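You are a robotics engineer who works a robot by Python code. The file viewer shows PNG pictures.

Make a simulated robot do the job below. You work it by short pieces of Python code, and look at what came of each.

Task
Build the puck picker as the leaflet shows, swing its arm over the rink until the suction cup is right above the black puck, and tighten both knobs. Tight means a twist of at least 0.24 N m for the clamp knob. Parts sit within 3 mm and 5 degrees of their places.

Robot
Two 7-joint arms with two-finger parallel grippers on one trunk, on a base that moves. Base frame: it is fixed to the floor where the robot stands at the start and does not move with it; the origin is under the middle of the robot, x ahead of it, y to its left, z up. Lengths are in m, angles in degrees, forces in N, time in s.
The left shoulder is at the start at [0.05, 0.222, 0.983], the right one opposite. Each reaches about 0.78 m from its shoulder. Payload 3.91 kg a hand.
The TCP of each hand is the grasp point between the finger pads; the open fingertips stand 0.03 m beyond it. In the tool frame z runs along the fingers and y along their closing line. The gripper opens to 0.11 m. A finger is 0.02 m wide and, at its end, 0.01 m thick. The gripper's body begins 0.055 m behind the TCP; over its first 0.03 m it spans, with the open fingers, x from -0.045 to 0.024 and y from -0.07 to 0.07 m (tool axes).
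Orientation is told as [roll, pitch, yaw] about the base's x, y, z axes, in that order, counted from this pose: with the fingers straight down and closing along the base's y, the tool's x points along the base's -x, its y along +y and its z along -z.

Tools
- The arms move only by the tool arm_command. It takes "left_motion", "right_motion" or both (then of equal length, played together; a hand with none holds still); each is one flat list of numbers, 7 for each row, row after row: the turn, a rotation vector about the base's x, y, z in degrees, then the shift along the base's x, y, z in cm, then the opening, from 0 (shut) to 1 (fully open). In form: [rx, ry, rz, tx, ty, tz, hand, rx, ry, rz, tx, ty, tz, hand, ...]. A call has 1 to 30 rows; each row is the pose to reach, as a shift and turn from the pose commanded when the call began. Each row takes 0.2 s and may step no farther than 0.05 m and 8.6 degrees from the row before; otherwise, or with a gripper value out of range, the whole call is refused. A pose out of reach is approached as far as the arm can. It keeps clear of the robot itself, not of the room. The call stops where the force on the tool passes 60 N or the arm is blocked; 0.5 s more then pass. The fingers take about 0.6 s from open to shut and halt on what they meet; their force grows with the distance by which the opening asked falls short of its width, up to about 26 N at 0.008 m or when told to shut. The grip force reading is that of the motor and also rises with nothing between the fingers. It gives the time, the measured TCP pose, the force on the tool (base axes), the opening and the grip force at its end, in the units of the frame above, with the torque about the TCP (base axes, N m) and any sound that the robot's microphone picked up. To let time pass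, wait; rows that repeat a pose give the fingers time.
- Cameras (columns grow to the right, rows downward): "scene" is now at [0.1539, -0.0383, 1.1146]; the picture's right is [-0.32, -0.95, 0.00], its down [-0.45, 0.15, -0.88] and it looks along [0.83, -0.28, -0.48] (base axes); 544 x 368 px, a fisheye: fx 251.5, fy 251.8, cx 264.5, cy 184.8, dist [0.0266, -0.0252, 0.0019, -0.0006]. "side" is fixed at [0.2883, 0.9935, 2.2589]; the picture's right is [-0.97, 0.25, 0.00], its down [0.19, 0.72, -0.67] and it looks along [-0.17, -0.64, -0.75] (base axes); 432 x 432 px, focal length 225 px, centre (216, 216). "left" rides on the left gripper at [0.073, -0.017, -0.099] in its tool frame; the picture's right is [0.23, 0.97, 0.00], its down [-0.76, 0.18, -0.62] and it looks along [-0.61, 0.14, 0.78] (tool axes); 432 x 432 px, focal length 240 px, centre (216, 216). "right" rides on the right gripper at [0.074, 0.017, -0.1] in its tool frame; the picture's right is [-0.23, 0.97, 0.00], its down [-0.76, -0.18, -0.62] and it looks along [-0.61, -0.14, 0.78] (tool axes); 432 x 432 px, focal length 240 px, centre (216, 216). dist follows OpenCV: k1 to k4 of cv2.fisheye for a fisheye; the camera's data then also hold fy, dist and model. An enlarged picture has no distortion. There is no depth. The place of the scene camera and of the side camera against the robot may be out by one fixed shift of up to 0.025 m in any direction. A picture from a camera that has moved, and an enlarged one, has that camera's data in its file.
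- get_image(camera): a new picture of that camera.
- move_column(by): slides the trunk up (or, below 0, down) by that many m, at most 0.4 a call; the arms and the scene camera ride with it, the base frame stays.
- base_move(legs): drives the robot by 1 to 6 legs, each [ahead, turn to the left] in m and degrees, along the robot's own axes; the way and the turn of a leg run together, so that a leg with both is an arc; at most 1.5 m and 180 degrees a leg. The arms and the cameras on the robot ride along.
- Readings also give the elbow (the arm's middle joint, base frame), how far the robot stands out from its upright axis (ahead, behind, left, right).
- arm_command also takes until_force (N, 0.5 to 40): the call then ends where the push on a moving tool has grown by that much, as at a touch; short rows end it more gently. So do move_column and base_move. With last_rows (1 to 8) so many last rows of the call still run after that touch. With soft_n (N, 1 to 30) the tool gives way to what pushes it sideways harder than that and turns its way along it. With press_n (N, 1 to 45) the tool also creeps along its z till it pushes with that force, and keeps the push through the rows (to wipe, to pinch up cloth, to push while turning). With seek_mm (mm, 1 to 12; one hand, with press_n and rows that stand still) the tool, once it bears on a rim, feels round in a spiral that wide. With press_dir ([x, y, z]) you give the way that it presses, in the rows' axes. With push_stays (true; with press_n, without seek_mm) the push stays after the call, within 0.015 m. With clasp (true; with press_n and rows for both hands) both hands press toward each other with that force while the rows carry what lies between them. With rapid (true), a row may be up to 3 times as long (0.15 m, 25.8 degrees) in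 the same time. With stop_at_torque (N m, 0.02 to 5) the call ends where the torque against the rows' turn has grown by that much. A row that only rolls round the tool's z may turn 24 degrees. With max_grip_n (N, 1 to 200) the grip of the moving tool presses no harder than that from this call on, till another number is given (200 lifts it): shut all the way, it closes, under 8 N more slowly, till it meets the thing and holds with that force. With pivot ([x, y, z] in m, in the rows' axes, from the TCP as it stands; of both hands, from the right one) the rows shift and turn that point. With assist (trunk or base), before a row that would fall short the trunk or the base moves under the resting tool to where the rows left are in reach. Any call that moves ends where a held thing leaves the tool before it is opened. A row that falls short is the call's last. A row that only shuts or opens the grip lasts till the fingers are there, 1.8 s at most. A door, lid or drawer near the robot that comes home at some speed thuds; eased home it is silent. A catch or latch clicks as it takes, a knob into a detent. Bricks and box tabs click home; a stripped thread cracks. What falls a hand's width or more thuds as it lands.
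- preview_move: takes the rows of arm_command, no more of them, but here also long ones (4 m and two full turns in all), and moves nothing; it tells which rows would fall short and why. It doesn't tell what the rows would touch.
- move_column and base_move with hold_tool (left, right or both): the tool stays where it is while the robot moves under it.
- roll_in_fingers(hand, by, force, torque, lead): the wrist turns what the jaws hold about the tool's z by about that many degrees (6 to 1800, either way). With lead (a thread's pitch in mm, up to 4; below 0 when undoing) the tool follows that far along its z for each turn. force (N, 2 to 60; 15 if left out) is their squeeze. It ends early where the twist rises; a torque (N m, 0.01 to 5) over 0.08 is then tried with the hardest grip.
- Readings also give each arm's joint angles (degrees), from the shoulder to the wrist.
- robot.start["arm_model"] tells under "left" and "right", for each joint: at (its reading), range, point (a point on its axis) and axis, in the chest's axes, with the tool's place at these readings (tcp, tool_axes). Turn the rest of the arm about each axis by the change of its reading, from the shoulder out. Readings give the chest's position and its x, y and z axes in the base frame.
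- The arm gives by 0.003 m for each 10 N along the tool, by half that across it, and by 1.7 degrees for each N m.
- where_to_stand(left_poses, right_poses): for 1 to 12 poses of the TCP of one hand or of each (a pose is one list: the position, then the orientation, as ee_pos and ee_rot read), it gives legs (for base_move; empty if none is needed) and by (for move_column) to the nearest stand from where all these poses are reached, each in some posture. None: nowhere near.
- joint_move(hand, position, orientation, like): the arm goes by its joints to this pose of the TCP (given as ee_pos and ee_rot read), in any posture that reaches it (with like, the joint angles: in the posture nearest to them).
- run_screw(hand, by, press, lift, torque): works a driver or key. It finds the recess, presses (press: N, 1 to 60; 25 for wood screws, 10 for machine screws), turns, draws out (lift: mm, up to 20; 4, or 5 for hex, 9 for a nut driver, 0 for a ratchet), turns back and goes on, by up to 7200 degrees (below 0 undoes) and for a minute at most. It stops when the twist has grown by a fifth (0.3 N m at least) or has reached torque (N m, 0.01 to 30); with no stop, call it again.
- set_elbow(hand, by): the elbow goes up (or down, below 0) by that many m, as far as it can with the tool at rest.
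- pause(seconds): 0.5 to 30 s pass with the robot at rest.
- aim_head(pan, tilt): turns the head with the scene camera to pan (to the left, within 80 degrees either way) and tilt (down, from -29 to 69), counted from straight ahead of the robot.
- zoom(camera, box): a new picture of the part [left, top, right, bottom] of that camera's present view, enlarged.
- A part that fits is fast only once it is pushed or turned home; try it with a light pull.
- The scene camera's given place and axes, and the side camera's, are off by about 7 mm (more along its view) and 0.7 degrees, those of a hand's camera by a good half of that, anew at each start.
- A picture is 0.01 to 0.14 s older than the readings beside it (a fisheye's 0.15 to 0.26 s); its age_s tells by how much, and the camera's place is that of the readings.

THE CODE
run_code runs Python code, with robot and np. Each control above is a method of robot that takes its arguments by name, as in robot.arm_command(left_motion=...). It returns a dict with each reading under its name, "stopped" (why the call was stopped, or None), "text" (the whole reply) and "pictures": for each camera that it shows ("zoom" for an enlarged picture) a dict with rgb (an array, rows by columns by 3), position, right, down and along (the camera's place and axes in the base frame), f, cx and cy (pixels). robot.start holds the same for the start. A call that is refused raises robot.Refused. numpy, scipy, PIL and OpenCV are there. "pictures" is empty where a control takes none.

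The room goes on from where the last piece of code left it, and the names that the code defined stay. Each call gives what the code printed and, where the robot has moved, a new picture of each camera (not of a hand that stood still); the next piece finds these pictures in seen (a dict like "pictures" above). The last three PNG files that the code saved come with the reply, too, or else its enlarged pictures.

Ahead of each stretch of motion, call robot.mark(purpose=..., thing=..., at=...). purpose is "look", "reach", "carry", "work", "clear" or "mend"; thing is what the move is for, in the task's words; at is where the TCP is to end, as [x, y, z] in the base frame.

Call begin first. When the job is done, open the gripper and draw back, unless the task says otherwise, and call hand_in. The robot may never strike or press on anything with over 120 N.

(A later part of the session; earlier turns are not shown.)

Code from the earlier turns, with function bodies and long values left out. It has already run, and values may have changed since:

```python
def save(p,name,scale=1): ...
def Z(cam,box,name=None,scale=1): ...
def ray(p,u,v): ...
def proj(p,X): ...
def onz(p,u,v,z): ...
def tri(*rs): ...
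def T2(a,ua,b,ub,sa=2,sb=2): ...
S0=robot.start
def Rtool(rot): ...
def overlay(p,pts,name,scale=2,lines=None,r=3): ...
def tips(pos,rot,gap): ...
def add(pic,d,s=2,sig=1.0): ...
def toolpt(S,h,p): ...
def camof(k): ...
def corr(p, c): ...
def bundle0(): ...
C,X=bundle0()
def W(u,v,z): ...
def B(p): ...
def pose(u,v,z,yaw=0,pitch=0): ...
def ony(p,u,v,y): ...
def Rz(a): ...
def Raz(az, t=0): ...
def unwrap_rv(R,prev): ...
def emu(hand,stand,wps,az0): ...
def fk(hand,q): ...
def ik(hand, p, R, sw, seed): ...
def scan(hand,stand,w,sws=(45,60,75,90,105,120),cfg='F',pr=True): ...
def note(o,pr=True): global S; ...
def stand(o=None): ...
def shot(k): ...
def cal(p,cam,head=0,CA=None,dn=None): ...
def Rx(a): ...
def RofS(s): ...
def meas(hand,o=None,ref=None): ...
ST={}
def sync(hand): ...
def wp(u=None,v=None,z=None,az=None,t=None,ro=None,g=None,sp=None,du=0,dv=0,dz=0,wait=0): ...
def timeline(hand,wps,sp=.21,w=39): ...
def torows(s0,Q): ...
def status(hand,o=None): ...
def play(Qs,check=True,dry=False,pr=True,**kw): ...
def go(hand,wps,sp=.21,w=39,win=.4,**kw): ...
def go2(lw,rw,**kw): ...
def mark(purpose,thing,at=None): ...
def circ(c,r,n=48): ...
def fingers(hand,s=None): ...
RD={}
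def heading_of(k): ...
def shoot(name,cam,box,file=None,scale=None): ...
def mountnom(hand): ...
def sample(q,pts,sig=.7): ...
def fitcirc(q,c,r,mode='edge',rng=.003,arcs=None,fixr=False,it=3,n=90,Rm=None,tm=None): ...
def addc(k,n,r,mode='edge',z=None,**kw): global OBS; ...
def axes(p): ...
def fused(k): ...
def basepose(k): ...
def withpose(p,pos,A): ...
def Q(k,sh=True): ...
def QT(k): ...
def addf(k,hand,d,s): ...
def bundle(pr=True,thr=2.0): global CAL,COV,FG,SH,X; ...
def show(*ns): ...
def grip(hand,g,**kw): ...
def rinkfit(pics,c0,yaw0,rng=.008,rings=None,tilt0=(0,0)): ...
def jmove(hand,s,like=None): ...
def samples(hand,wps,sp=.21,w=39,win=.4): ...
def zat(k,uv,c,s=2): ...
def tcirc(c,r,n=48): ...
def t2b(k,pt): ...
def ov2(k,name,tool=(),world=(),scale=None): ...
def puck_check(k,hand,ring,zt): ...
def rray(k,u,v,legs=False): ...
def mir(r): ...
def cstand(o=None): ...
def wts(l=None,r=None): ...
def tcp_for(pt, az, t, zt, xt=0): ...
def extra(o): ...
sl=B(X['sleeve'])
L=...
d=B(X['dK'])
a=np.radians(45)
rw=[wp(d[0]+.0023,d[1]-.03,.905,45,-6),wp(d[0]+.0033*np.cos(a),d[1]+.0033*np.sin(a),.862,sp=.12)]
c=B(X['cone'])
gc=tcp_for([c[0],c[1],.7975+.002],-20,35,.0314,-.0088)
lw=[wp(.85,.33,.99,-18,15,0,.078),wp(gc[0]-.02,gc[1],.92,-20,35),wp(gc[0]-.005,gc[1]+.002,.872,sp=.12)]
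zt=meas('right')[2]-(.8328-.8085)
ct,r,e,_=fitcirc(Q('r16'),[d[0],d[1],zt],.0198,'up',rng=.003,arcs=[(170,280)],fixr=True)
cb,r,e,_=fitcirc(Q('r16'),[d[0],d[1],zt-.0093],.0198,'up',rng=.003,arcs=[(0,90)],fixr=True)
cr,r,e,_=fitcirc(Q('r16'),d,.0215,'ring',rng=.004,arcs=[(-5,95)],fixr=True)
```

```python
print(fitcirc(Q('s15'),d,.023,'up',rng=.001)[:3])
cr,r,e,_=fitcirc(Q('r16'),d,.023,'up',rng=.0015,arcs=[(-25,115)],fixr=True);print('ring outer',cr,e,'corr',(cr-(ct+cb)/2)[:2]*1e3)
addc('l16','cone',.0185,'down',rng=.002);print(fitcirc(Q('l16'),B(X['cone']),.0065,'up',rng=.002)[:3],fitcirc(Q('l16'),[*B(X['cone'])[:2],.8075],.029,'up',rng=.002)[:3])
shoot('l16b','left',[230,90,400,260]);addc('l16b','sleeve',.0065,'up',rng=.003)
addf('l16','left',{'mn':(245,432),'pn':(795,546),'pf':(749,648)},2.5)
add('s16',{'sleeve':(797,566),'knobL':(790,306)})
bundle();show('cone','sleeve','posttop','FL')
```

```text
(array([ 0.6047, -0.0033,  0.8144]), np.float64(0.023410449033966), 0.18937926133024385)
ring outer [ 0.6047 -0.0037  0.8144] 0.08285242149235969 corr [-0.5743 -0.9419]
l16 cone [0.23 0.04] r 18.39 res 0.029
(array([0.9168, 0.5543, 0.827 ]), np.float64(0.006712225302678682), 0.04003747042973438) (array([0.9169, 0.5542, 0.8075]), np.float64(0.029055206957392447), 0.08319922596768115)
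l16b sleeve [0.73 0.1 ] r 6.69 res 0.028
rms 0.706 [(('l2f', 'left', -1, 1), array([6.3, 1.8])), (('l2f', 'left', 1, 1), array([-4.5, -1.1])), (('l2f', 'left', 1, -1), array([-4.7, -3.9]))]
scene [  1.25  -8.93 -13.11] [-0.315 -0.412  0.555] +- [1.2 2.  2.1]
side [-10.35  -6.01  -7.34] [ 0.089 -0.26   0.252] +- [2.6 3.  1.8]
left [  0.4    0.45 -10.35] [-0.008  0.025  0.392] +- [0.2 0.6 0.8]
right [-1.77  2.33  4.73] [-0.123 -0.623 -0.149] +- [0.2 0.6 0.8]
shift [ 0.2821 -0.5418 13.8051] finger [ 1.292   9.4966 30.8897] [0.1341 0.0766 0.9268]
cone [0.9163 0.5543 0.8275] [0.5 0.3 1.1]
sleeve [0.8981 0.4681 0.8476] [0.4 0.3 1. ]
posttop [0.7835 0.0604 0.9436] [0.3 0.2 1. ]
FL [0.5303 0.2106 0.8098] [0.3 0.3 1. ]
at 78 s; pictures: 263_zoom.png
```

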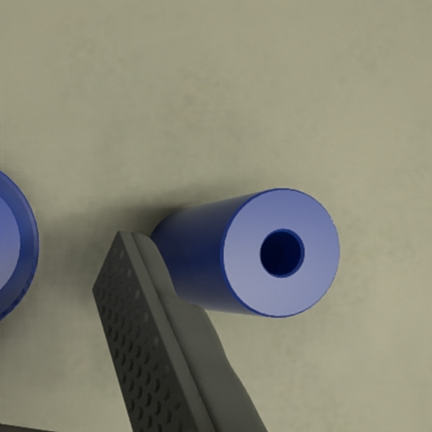

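```python
o=go('right',[wp(du=-.0005,dv=-.0009,dz=-.005,sp=.025),wp(z=.846,sp=.025)],until_force=3)
assert .846<meas('right')[2]<.852
w1=B(X['w1']);c=B(X['cone'])
mark('clear','black puck',(w1[0],w1[1],.885))
go('right',[wp(g=.052,wait=.4),wp(dz=.055,sp=.16),wp(w1[0]-.02,w1[1]+.02,.90,40,0),wp(w1[0],w1[1],.885,sp=.12)])
gc=tcp_for([c[0],c[1],.798+.002],-20,35,.0309,-.0086)
mark('reach','foot cone',gc)
go('left',[wp(gc[0],gc[1],.852,sp=.1),wp(*gc,sp=.07)])
grip('left',0)
shoot('l17','left',[100,60,340,300],'a.png');shoot('s17','scene',[70,130,160,220],'b.png');shoot('s17r','scene',[232,225,402,345],'c.png')
```

```text
>> stopped in row 6 (right hand): the force on the tool changed by as much as was asked; the commanded pose now lies on the row's line, as far along as the tool got []
right t 79.4 at [ 0.6077 -0.0015  0.8482] [45.1 -5.9  0.2] err [0. 0. 0.] gap 0.0396 gripF 25.3 F [0.3 0.  0.2] M [-0.01  0.01 -0.03] 
   q [86.6, 25.8, -97.4, 122.8, -94.0, 89.1, 33.0] elbow [ 0.542 -0.264  1.069] chest z 1.0886
right t 82.4 at [ 0.7415 -0.1495  0.8856] [40.  -0.2  0.2] err [-1.1  0.1  0.6] gap 0.0519 gripF 0.1 F [ 0.3 -0.5 -0.5] M [ 0.    0.   -0.01] 
   q [88.7, 37.3, -90.4, 93.4, -90.9, 89.0, -3.2] elbow [ 0.498 -0.305  1.083] chest z 1.0886
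left t 83.7 at [0.9083 0.559  0.8309] [-20.2  34.9   0.1] err [2.  1.  0.7] gap 0.0777 gripF 0.2 F [-0.1 -0.6 -1.8] M [0.01 0.03 0.01] 
   q [114.3, 101.9, -128.5, 93.7, -90.2, 41.1, -9.9] elbow [0.527 0.644 1.058] chest z 1.0896
left t 84.7 at [0.9084 0.559  0.8311] [-20.3  34.9   0.2] err [2.1 1.1 0.9] gap 0.0567 gripF 25.2 F [ 0.9 -0.8 -0.1] M [ 0.02 -0.02 -0.01] 
   q [114.3, 102.0, -128.5, 93.8, -90.4, 41.2, -9.8] elbow [0.527 0.644 1.058] chest z 1.0895
at 85 s; pictures: scene, right, left, side, a.png, b.png, c.png
```

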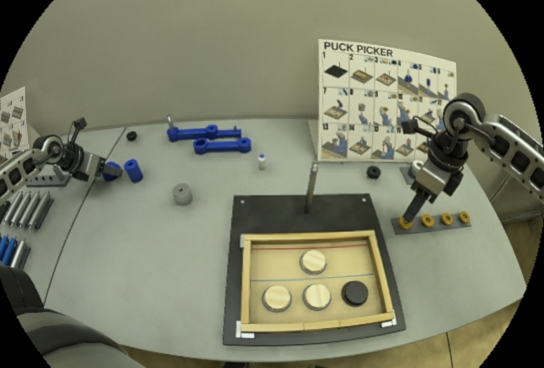

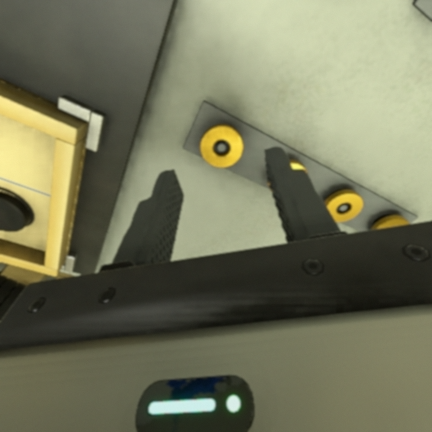

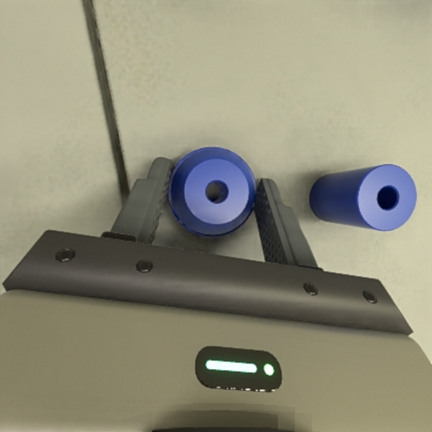

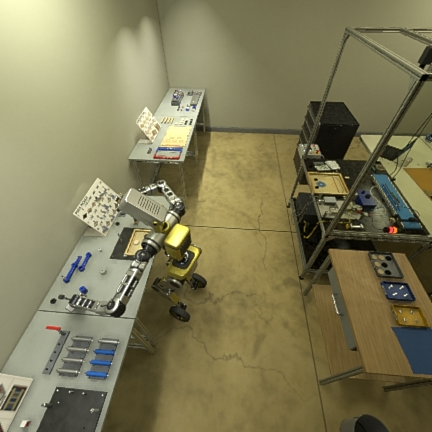

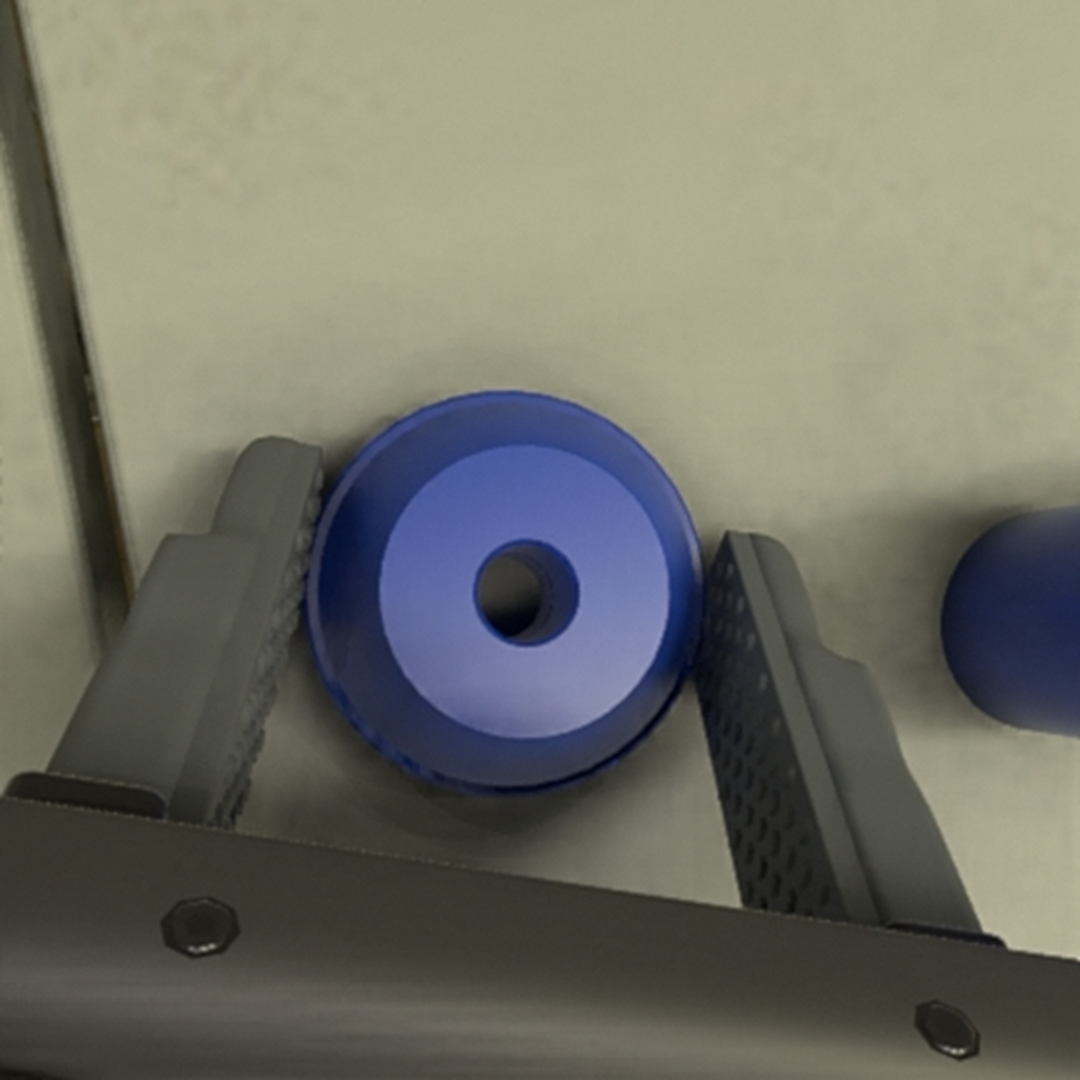

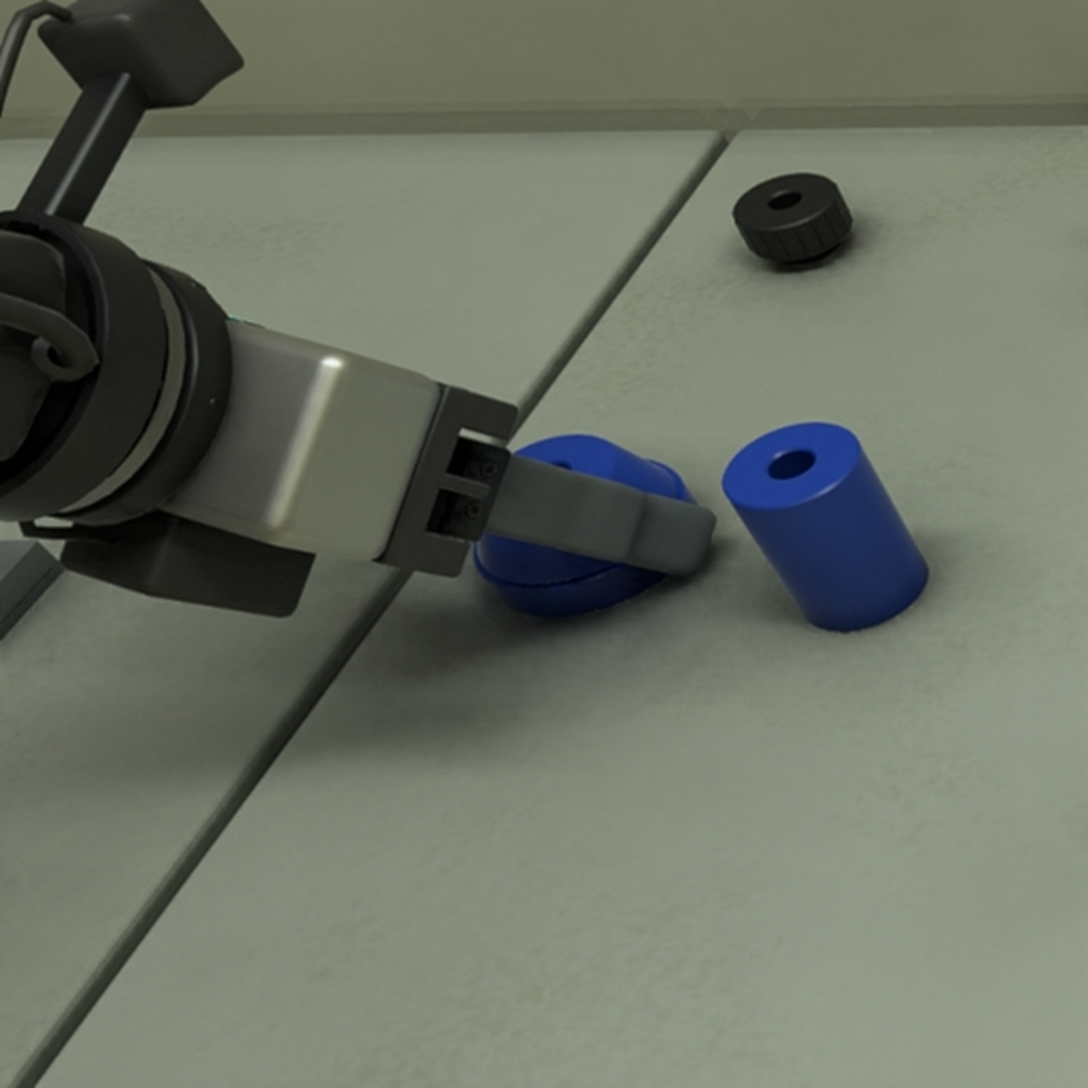

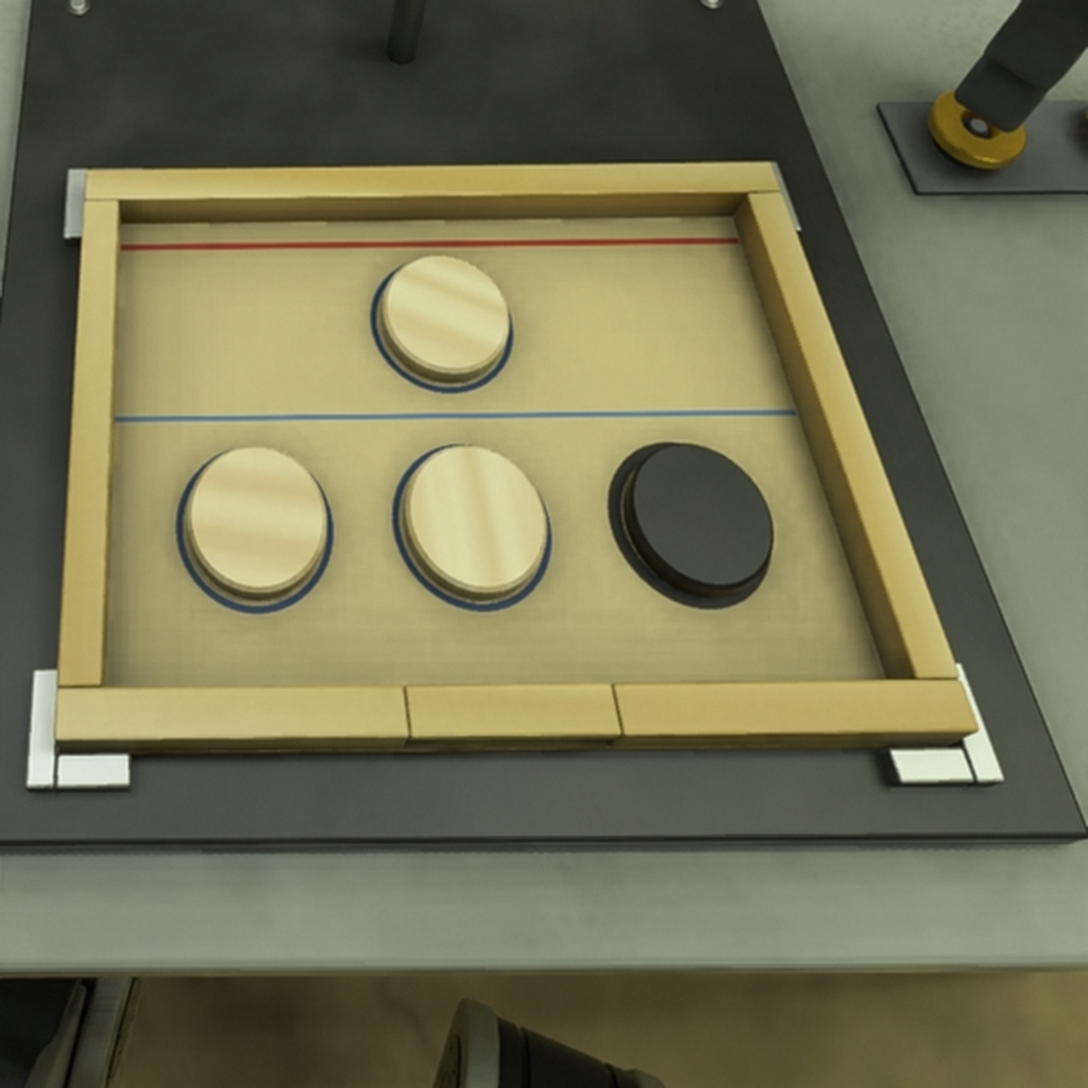

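```python
def tool_pt(k,pb):
    p,R=fused(k);return R.T@(W(*pb)-p)
ch,r,e,_=fitcirc(Q('l17'),B(X['cone']),.0185,'down',rng=.002);print(ch,r,e)
cbnd,r,e,_=fitcirc(Q('l17'),[*B(X['cone'])[:2],.808],.029,'up',rng=.002);print(cbnd,r,e)
CT=tool_pt('l17',[ch[0],ch[1],.798]);print(CT)
PT=B(X['posttop'])
def tcp_pt(pt,az,t,tp): return np.array(pt,float)-Raz(az,t)@tp
g=tcp_pt([PT[0],PT[1],PT[2]+.006],-90,35,CT);print(g)
mark('carry','foot cone',tcp_pt([PT[0],PT[1],.81],-90,35,CT))
go('left',[wp(dz=.07,sp=.16),wp(.86,.40,.96,-45),wp(g[0],g[1]+.03,g[2]+.015,-90),wp(*g,sp=.08)])
shoot('l18','left',[150,120,290,260],'a.png');shoot('s18','scene',[270,110,360,200],'b.png')
```

```text
[0.917  0.555  0.8275] 0.018456166442766923 0.027352637011332157
[0.9174 0.5548 0.808 ] 0.029040071274001298 0.0941227749370506
[-0.0102 -0.      0.0327]
[0.7835 0.0708 0.9822]
left t 88.6 at [0.7842 0.0714 0.9836] [-90.3  35.1   0.4] err [0.7 0.6 1.4] gap 0.0567 gripF 26.0 F [ 0.5 -0.5 -1.4] M [ 0.04  0.03 -0.02] 
   q [110.3, 44.4, -104.9, 111.4, -72.1, 49.7, -8.4] elbow [0.734 0.464 1.163] chest z 1.0889
at 89 s; pictures: scene, left, side, a.png, b.png
```

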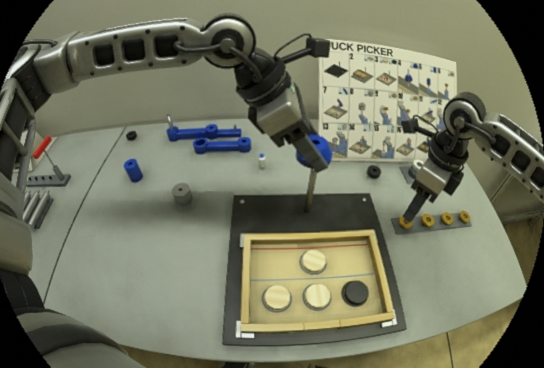

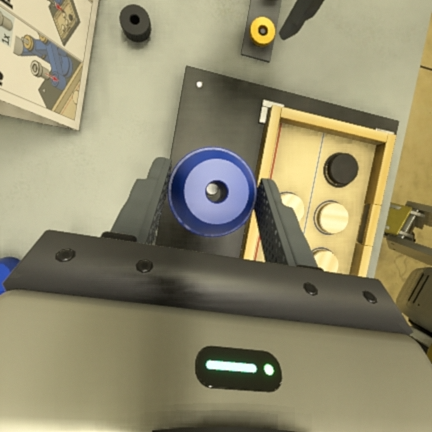

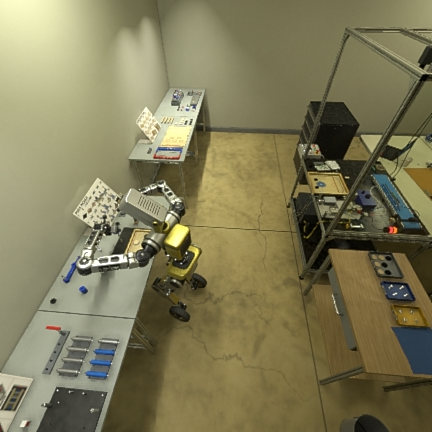

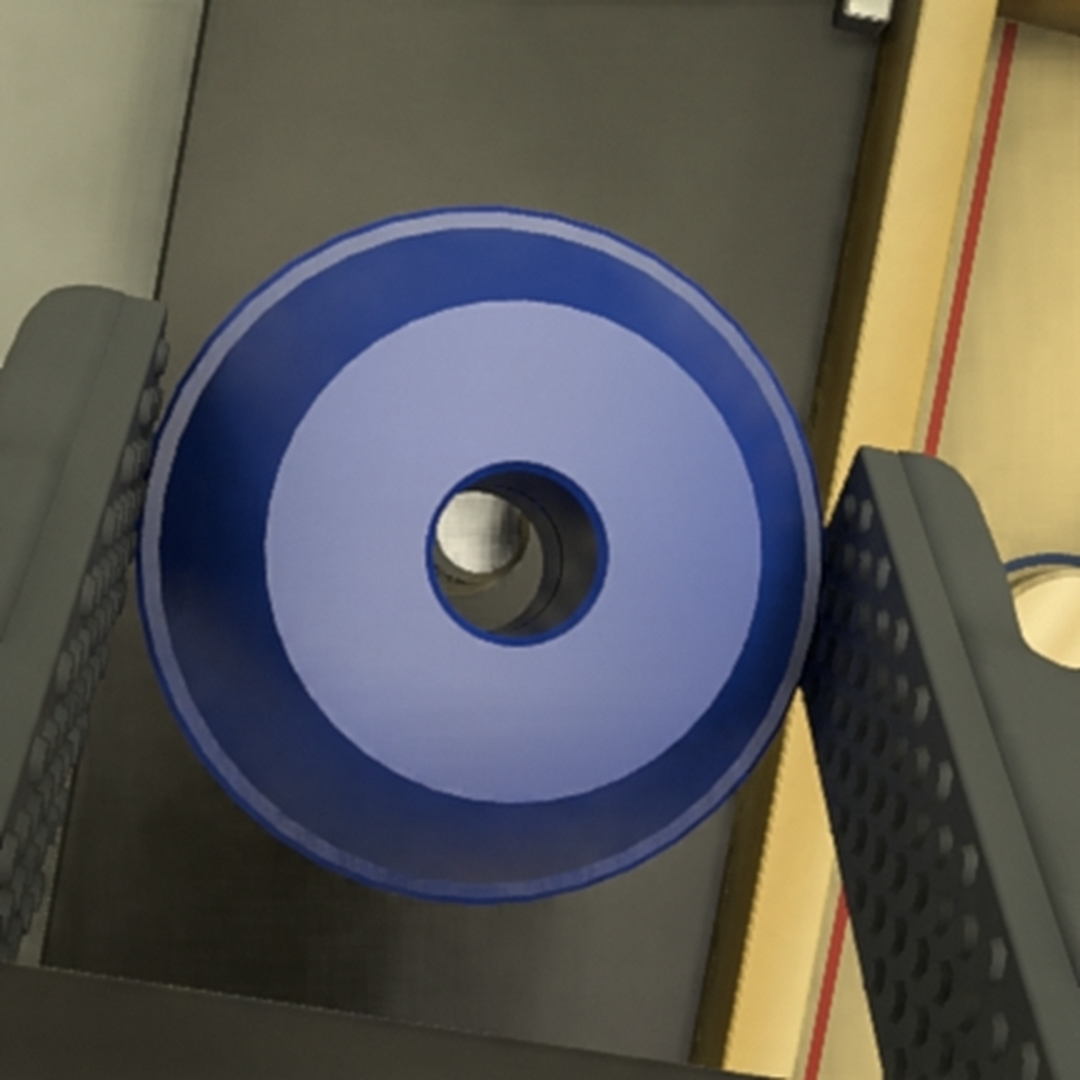

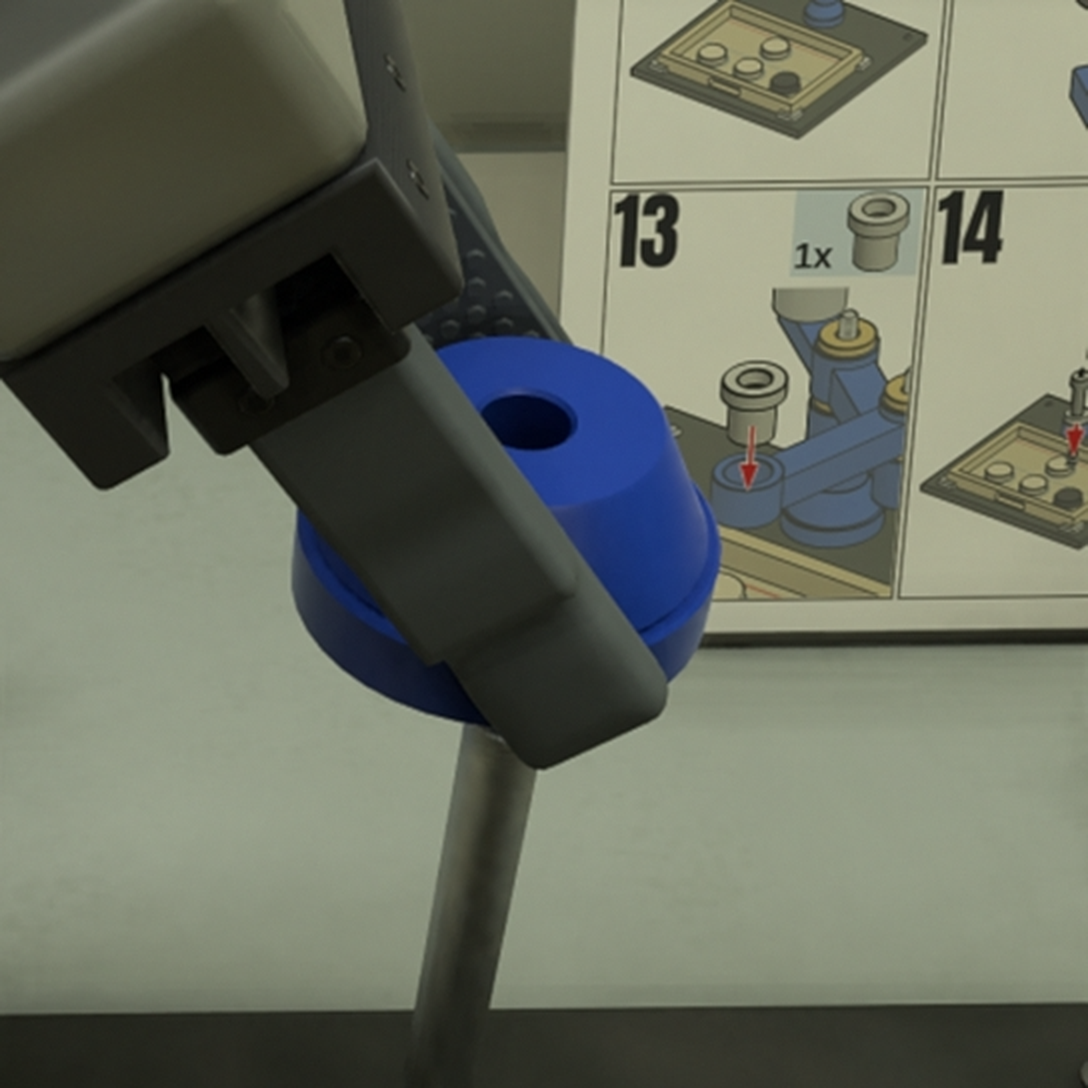

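```python
zb=t2b('l18',CT)[2];q=Q('l18')
ch,r,e,_=fitcirc(q,[PT[0],PT[1],zb+.0295],.0185,'down',rng=.003);print('top',ch,r,e)
cbnd,r,e,_=fitcirc(q,[PT[0],PT[1],zb+.010],.029,'edge',rng=.0007+.0005);print('band',cbnd,r,e)
cbnd,r,e,_=fitcirc(q,[ch[0],ch[1],zb+.010],.029,'edge',rng=.001);print('band',cbnd,r,e)
pp=B(onz(q,479/2.5,532/2.5,PT[2]));print('post',pp,PT,'zb',zb,t2b('l18',CT))
pc,r,e,_=fitcirc(q,pp,.004,'down',rng=.001);print(pc,r,e)
qs=Q('s18');print('scene: cone top',B(onz(qs,529/2,421/2,zb+.0295)))
```

```text
top [0.7844 0.0611 0.98  ] 0.01846038228021662 0.01461675415877911
band [0.7843 0.061  0.9605] 0.0287703999587134 0.029232867943833687
band [0.7843 0.061  0.9605] 0.028770549350345852 0.02795036548118926
post [0.7838 0.0578 0.9436] [0.7835 0.0604 0.9436] zb 0.9504605021814667 [0.7845 0.061  0.9505]
[0.7839 0.0578 0.9436] 0.003793968001279662 0.06116003792689707
scene: cone top [0.7862 0.0635 0.98  ]
at 89 s; pictures: none, as the robot has not moved
```

```python
shoot('l18w','left',[110,0,410,300],'a.png')
z0=ST['left'][2];zend=z0-(zb-.81)
o=go('left',[wp(du=-.0005,dv=-.0031,dz=-.002,sp=.015),wp(z=zend-.003,sp=.026)],until_force=6)
print('expected',zend+.0014)
shoot('l19','left',[150,120,290,260],'b.png');shoot('s19','scene',[265,140,355,230],'c.png')
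```

```text
left t 95.5 at [0.7842 0.0698 0.8443] [-90.4  35.1   0.3] err [1.2 2.1 5.6] gap 0.0567 gripF 26.3 F [0.  2.8 5.6] M [ 0.02  0.06 -0.02] 
   q [96.2, 40.8, -115.7, 109.2, -89.7, 33.0, -5.1] elbow [0.751 0.443 1.106] chest z 1.0902
expected 0.843146989167458
at 96 s; pictures: scene, left, side, a.png, b.png, c.png
```

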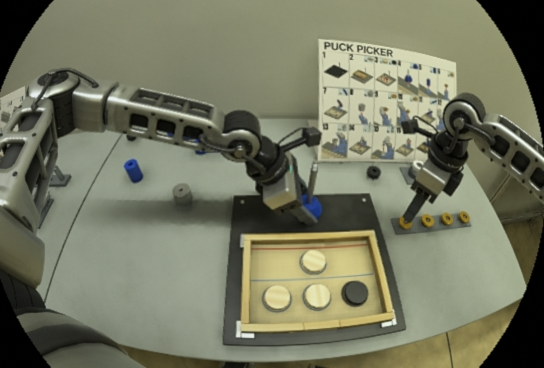

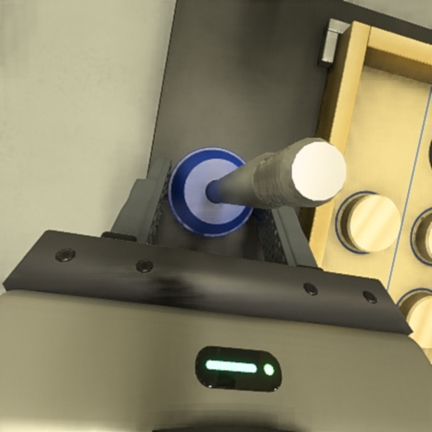

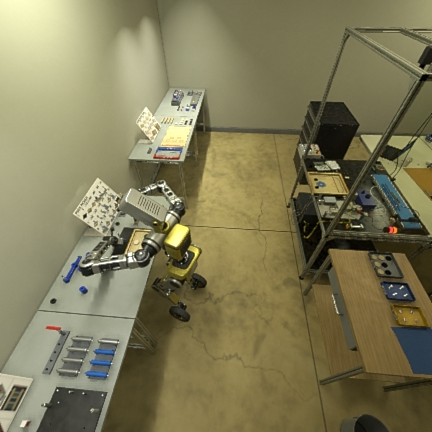

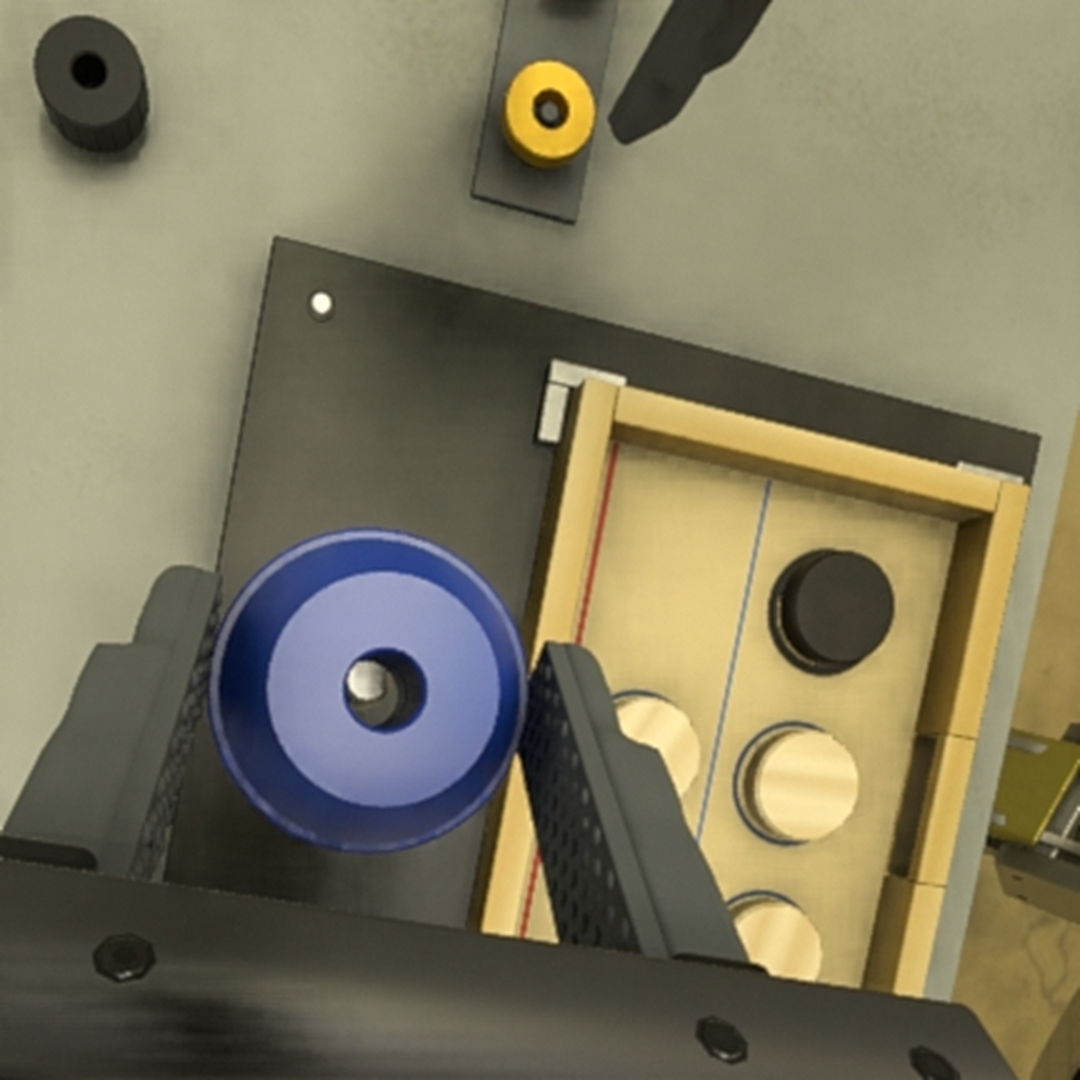

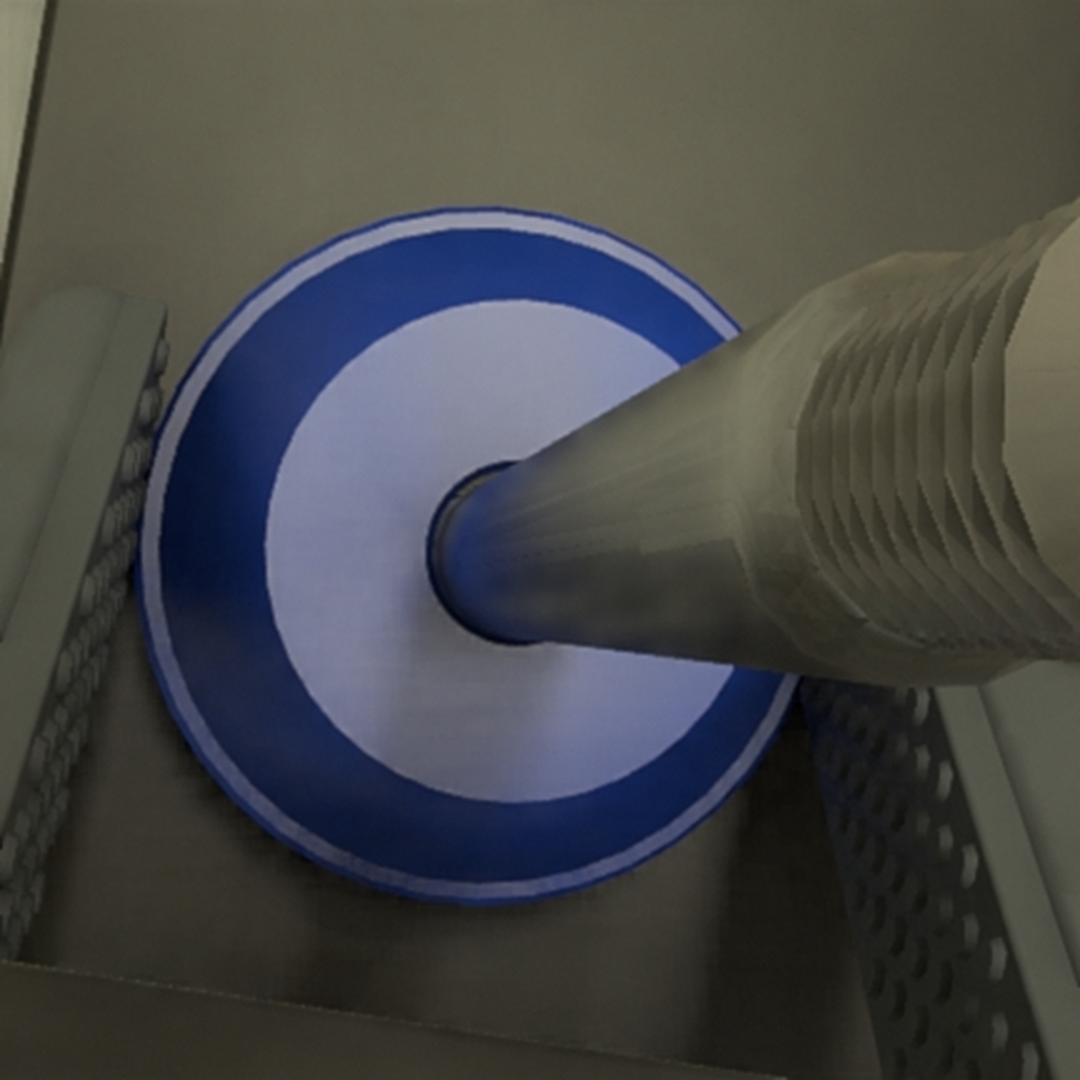

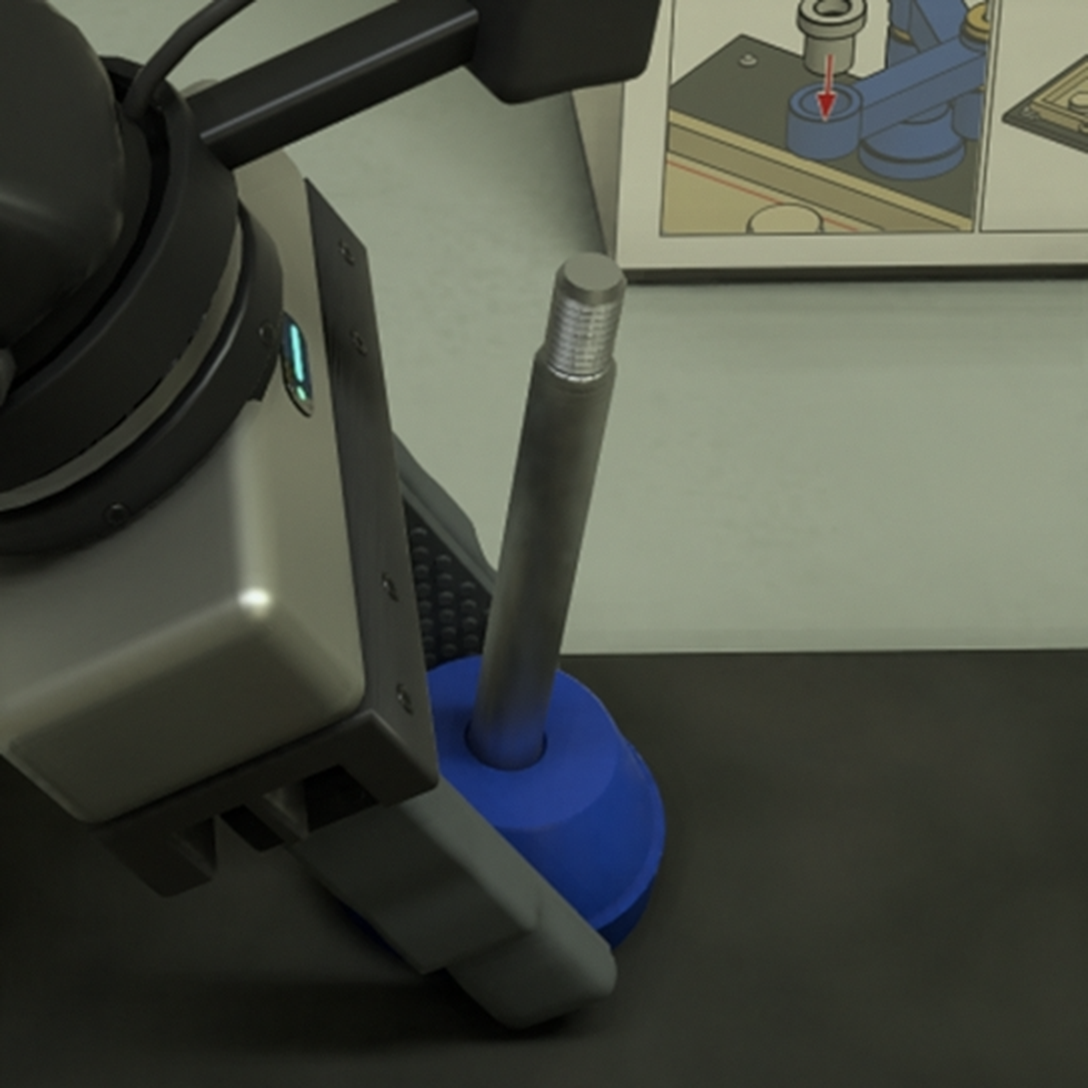

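```python
add('l18w',{'knobR':(89,69),'w1':(550,110),'BR':(275,236),'screwR':(321,302),'bBR':(551,360),'FR':(1040,436)},2.5)
add('l18',{'posttop':(479,532)},2.5)
add('s19',{'posttop':(591,272)})
bundle(2);show('sleeve','posttop','FL','w1')
sl=B(X['sleeve']);gs=tcp_pt([sl[0],sl[1],.828],-40,35,np.array([0,0,.014]));print(gs)
mark('clear','foot cone',(.784,.12,.90))
s=ST['left']
wps=[wp(dz=.003,wait=.2),wp(g=.074,wait=.4),wp(dv=.04,dz=.05,sp=.15),wp(.82,.33,.92,-62,g=.058),wp(gs[0]-.012,gs[1]+.008,.905,-40),wp(gs[0]-.004,gs[1]+.003,.885,sp=.1)]
go('left',wps)
shoot('l20','left',[130,90,310,270],'a.png');shoot('s20','scene',[265,150,355,240],'b.png')
ch,r,e,_=fitcirc(Q('l20'),sl,.0067,'up',rng=.004);print(ch,r,e,sl)
```

```text
rms 0.708 [(('l2f', 'left', -1, 1), array([6.3, 1.7])), (('l2f', 'left', 1, 1), array([-4.5, -1.1])), (('l2f', 'left', 1, -1), array([-4.7, -4. ]))]
scene [  1.47  -9.1  -13.12] [-0.322 -0.434  0.538] +- [1.1 2.  2. ]
side [-9.76 -7.13 -8.63] [ 0.1   -0.277  0.238] +- [2.6 3.  1.8]
left [  0.3    1.79 -11.95] [0.028 0.062 0.387] +- [0.2 0.5 0.7]
right [-1.74  3.54  3.24] [-0.119 -0.63  -0.173] +- [0.2 0.5 0.7]
shift [ 0.0566 -0.5737 15.5697] finger [ 1.3021  9.4892 28.9589] [0.1339 0.0764 0.7084]
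left [ 0.2687 -0.0154  1.2181] [ 0.1  0.4 -0.1] [-0.04  0.   -0.  ]
left [0.5488 0.0403 1.3177] [ 0.1 -0.5 -0.1] [ 0.04 -0.02 -0.  ]
left [ 0.7792 -0.196   1.105 ] [ 0.1  1.2 -0.2] [-0.03  0.04  0.01]
left [0.7902 0.2235 1.0989] [-0.  -0.1  0.1] [ 0.01 -0.01 -0.  ]
left [0.8794 0.2709 0.9869] [0.1 0.4 0.5] [-0.01  0.   -0.01]
left [ 0.8819 -0.1778  1.0985] [-0.1 -0.4 -0.3] [ 0.01 -0.02  0.04]
left [1.0483 0.249  0.9934] [ 0.4 -0.6 -0. ] [0.02 0.01 0.01]
right [ 0.2235 -0.2556  1.2345] [-0.1 -0.1  0.1] [ 0.02 -0.01  0.02]
right [ 0.5302 -0.2037  1.3346] [-0.1  0.1  0.1] [-0.01  0.   -0.01]
right [ 0.5303 -0.2038  1.3346] [-0.1  0.2 -0.1] [-0.02 -0.01 -0.01]
right [ 0.6544 -0.013   0.9631] [ 0.2  0.4 -0. ] [-0.02  0.01  0.  ]
right [ 0.759  -0.3659  1.0013] [-0.2 -0.5  0.7] [ 0.01 -0.   -0.  ]
scene [ 0.1539 -0.0383  1.1146] [0.1 2.  0.8] [-0.03 -0.01 -0.  ]
scene [0.4198 0.0029 1.1786] [ 0.3  0.  -0.1] [-0.01  0.02  0.  ]
scene [0.4198 0.003  1.177 ] [-0.  -0.   0.1] [-0.    0.01  0.  ]
scene [0.4198 0.003  1.1779] [ 0.3 -0.8 -0.3] [ 0.01  0.   -0.01]
scene [0.4199 0.0029 1.1788] [ 0.4 -0.2  0. ] [0.01 0.02 0.  ]
scene [ 0.507  -0.0215  1.1854] [-0.2  0.1  0. ] [-0. -0.  0.]
scene [ 0.5073 -0.0219  1.184 ] [-0.4 -0.4 -0.3] [ 0.02 -0.03 -0.  ]
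scene [ 0.5073 -0.0218  1.1838] [-0.4 -0.9 -0.4] [ 0.02 -0.01  0.01]
side [0.2883 0.9935 2.2589] [-0. -0. -0.] [ 0. -0.  0.]
sleeve [0.8977 0.4681 0.8495] [0.4 0.3 0.8]
posttop [0.7834 0.0603 0.9454] [0.3 0.2 0.8]
FL [0.5302 0.2104 0.8115] [0.3 0.3 0.8]
w1 [ 0.7427 -0.1498  0.8169] [0.3 0.3 0.8]
[0.8916 0.4732 0.8395]
left t 100.0 at [0.8869 0.4775 0.886 ] [-40.1  35.   -0.2] err [-0.7  1.2  1. ] gap 0.0576 gripF 0.1 F [ 0.5  0.2 -0.2] M [-0.02  0.   -0.02] 
   q [107.6, 101.2, -112.8, 103.9, -82.1, 52.4, -21.9] elbow [0.53  0.64  1.069] chest z 1.0856
[0.8978 0.4677 0.8495] 0.006730921929965495 0.027993500398871673 [0.8977 0.4681 0.8495]
at 100 s; pictures: scene, left, side, a.png, b.png
```

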